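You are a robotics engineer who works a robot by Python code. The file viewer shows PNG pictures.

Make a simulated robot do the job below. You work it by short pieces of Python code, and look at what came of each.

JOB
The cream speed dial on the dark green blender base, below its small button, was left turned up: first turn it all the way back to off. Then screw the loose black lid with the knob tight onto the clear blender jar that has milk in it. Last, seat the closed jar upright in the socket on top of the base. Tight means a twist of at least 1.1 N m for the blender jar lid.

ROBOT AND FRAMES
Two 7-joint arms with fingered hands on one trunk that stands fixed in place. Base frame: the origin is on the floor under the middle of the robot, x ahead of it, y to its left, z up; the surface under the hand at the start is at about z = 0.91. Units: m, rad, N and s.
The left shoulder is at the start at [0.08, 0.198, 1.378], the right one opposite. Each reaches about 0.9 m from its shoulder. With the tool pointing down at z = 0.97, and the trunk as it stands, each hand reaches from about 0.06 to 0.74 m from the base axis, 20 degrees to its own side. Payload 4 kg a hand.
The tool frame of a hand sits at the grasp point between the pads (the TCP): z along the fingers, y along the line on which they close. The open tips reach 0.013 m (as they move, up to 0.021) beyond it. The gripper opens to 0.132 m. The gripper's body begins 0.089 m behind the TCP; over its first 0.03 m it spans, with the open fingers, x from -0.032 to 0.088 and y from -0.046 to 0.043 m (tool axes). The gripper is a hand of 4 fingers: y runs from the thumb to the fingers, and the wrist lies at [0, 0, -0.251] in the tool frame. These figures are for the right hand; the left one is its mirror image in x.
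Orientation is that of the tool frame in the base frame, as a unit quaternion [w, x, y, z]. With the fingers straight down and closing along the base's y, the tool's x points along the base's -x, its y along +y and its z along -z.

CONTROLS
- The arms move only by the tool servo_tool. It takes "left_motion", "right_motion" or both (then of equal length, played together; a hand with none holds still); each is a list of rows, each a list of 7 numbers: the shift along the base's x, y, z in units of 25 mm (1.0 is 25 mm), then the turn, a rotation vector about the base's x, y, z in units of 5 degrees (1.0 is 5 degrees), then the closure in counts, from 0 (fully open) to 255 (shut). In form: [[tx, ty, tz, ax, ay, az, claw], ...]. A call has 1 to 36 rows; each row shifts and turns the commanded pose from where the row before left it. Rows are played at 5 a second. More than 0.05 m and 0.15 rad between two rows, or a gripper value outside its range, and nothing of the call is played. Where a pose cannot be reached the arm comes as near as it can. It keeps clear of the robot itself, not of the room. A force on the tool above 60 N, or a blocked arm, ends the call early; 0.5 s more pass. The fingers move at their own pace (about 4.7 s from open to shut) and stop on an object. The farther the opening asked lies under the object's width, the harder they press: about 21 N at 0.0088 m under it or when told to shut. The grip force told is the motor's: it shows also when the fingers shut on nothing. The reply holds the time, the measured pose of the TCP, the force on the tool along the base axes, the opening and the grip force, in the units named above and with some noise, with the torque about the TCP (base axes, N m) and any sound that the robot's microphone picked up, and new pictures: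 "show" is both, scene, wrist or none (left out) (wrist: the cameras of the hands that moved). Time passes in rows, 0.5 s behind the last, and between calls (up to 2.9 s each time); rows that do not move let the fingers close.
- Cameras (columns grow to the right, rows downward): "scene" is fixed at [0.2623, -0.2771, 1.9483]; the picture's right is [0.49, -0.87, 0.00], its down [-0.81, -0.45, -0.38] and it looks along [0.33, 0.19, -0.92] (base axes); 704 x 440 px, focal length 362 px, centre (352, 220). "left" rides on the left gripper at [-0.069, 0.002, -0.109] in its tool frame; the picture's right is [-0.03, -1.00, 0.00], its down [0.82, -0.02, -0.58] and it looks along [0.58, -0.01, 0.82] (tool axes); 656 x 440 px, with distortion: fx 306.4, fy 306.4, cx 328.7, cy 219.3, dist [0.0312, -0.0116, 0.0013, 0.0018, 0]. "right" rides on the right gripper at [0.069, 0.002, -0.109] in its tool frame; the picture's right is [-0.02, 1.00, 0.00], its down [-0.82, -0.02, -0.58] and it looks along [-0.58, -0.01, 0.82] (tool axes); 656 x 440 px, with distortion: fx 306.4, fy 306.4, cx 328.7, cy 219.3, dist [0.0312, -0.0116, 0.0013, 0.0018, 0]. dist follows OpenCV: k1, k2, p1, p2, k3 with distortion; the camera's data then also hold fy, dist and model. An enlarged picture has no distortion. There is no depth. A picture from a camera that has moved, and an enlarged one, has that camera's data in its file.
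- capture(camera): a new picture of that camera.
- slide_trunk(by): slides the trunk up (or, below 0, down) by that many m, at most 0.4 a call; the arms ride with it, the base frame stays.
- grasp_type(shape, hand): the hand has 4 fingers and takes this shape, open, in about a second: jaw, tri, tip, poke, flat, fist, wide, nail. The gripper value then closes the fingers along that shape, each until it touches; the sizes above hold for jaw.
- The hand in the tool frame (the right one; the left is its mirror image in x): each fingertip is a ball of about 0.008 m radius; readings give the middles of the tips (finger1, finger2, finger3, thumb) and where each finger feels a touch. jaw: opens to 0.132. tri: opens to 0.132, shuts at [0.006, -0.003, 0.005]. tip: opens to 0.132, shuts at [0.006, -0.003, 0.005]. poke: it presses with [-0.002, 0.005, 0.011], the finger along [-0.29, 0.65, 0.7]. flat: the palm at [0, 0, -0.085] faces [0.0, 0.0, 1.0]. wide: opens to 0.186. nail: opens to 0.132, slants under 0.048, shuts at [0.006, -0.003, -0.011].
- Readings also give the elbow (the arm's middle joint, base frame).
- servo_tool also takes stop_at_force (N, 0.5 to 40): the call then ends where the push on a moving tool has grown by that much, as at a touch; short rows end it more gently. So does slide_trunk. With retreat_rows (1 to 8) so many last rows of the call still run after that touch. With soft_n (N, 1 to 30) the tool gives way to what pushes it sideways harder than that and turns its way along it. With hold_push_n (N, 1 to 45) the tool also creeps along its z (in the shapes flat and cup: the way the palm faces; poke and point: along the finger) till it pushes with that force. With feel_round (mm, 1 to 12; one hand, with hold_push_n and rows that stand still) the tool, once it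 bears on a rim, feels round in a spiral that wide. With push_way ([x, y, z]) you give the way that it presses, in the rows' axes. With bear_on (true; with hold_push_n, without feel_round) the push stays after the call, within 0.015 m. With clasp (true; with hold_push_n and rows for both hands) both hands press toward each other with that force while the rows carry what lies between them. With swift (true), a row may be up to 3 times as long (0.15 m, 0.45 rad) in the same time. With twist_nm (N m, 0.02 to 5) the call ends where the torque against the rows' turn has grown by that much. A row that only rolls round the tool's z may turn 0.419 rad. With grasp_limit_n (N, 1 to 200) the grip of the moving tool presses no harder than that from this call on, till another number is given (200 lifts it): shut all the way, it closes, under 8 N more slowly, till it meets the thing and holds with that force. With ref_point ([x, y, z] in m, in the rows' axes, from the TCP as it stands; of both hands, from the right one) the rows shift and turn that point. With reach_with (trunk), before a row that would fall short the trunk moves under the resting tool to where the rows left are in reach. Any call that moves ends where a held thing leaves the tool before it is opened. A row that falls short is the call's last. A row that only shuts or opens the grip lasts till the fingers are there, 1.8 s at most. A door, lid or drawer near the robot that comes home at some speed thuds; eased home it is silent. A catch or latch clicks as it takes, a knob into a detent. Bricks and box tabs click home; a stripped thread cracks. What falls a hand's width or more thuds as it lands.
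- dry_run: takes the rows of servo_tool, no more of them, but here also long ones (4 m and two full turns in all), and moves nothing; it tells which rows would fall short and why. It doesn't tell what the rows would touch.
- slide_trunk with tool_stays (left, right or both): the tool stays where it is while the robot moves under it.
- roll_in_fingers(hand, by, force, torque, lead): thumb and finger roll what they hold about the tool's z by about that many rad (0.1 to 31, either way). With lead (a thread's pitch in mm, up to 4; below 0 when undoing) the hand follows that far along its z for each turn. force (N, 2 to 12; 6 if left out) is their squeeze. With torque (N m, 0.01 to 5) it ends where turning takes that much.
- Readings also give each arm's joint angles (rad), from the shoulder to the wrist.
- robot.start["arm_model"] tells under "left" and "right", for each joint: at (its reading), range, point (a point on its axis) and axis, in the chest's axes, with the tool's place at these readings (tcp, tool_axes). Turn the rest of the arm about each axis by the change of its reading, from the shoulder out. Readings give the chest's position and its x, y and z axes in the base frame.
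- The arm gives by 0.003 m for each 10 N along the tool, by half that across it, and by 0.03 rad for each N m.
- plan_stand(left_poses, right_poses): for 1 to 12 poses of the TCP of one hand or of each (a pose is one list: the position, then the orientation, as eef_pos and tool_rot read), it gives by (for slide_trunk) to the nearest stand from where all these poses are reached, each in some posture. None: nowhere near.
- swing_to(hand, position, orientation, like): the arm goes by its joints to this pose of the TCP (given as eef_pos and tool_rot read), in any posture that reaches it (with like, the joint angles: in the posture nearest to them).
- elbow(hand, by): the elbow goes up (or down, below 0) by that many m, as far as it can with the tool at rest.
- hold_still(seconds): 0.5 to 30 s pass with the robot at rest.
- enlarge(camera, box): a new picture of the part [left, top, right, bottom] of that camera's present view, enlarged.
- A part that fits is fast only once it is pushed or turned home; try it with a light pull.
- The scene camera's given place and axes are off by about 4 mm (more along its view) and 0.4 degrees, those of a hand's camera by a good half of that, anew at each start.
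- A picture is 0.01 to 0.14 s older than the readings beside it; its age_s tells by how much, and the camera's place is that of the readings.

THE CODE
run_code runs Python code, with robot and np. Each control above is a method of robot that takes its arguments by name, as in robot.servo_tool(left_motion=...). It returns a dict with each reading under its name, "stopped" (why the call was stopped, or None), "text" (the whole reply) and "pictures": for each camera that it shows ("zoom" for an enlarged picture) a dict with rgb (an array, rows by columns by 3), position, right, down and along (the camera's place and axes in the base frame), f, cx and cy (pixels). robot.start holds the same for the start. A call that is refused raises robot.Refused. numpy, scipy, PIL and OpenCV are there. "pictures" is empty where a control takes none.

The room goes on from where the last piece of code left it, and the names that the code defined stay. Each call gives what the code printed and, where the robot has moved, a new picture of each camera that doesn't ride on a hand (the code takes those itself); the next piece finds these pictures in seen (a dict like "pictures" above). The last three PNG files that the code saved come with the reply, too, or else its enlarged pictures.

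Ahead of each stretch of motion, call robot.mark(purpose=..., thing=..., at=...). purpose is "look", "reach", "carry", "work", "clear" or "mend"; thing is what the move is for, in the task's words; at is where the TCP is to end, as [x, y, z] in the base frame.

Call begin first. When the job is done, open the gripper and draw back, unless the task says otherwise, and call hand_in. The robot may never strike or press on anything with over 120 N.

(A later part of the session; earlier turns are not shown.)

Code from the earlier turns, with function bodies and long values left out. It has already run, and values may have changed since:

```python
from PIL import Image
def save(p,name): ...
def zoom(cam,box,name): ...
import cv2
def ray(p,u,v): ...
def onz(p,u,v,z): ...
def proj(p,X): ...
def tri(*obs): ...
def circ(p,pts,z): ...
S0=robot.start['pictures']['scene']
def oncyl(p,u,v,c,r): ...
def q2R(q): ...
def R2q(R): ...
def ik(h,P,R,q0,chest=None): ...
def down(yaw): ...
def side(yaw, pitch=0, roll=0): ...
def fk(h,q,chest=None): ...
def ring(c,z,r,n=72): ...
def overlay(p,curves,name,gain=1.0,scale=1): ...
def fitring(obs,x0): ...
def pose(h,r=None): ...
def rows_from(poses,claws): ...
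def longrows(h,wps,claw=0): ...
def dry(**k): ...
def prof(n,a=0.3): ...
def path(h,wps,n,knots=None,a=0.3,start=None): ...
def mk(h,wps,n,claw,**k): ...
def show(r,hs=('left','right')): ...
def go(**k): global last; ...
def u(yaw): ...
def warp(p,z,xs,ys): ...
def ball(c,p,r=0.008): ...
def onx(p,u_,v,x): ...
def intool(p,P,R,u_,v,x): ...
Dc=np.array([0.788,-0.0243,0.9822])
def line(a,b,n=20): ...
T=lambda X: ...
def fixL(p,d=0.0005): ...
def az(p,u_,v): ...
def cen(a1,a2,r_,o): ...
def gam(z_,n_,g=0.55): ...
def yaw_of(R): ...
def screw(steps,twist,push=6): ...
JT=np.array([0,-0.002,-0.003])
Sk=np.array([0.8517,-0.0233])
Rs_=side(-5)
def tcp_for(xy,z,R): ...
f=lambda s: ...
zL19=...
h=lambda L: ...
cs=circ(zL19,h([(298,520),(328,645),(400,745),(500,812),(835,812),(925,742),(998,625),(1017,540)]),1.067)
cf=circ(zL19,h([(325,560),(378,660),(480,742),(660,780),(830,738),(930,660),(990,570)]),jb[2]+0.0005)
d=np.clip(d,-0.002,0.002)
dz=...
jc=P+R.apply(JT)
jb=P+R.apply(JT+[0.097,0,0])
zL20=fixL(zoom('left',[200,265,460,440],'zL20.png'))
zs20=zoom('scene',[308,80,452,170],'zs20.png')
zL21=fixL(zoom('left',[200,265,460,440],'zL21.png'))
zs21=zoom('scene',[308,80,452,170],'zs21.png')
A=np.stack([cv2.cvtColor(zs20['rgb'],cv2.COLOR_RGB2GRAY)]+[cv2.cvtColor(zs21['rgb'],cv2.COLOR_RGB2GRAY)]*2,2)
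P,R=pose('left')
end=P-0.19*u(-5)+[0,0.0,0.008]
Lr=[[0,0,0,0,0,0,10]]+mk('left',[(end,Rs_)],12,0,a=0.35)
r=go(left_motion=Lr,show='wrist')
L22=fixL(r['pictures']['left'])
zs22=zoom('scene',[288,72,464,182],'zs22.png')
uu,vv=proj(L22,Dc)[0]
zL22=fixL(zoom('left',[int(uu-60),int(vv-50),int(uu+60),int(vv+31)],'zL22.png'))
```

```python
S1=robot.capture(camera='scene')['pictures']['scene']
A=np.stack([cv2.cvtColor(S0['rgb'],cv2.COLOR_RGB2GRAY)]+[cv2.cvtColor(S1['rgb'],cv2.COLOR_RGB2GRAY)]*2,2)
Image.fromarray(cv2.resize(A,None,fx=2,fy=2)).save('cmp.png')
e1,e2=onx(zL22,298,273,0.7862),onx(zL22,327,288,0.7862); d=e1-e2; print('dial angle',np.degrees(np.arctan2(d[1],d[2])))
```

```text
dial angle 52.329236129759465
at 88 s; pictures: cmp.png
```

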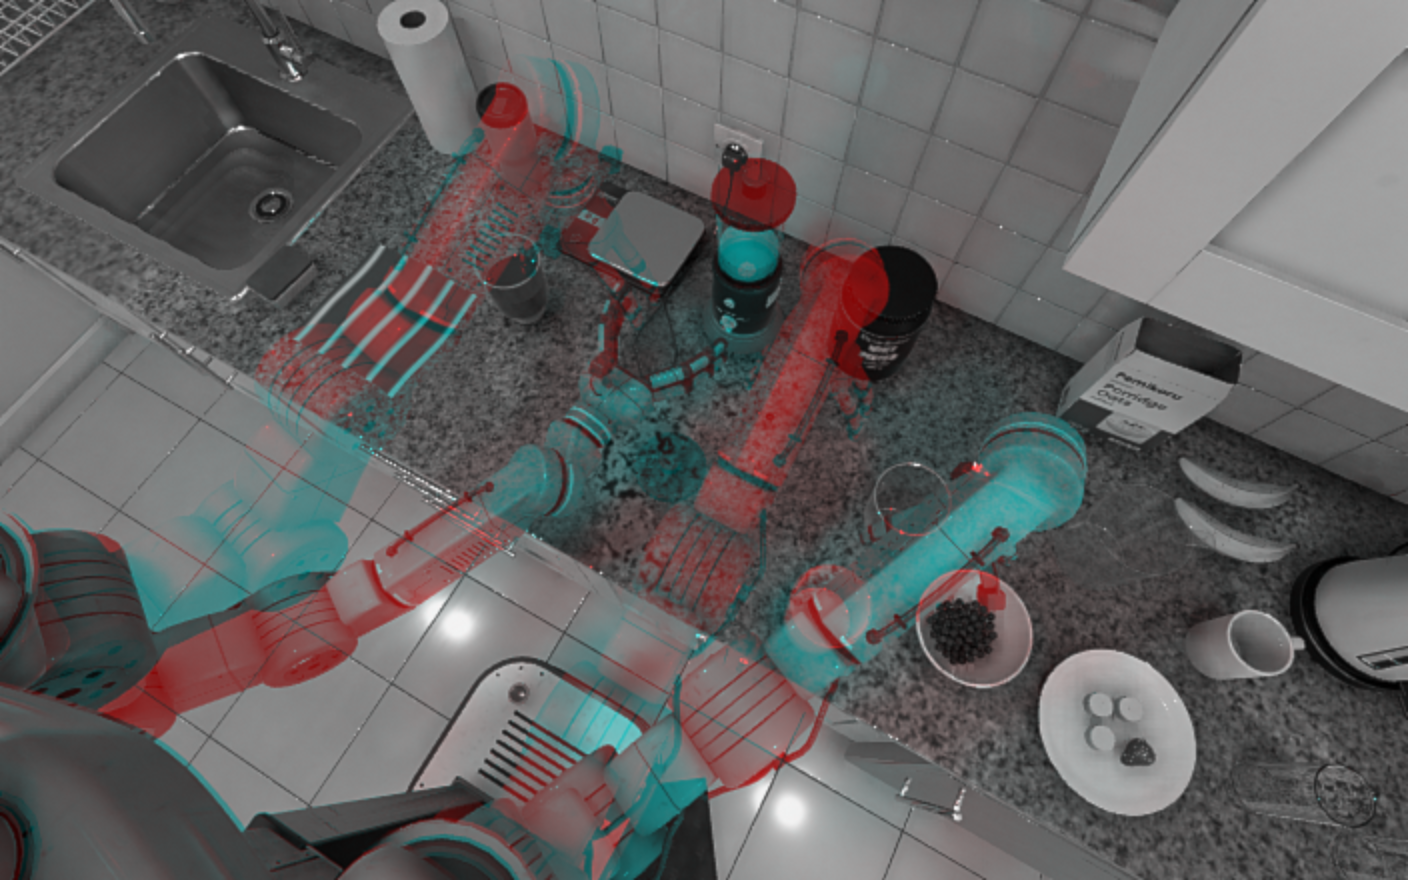

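Request:
hand_in()

```text
Handed in.
```

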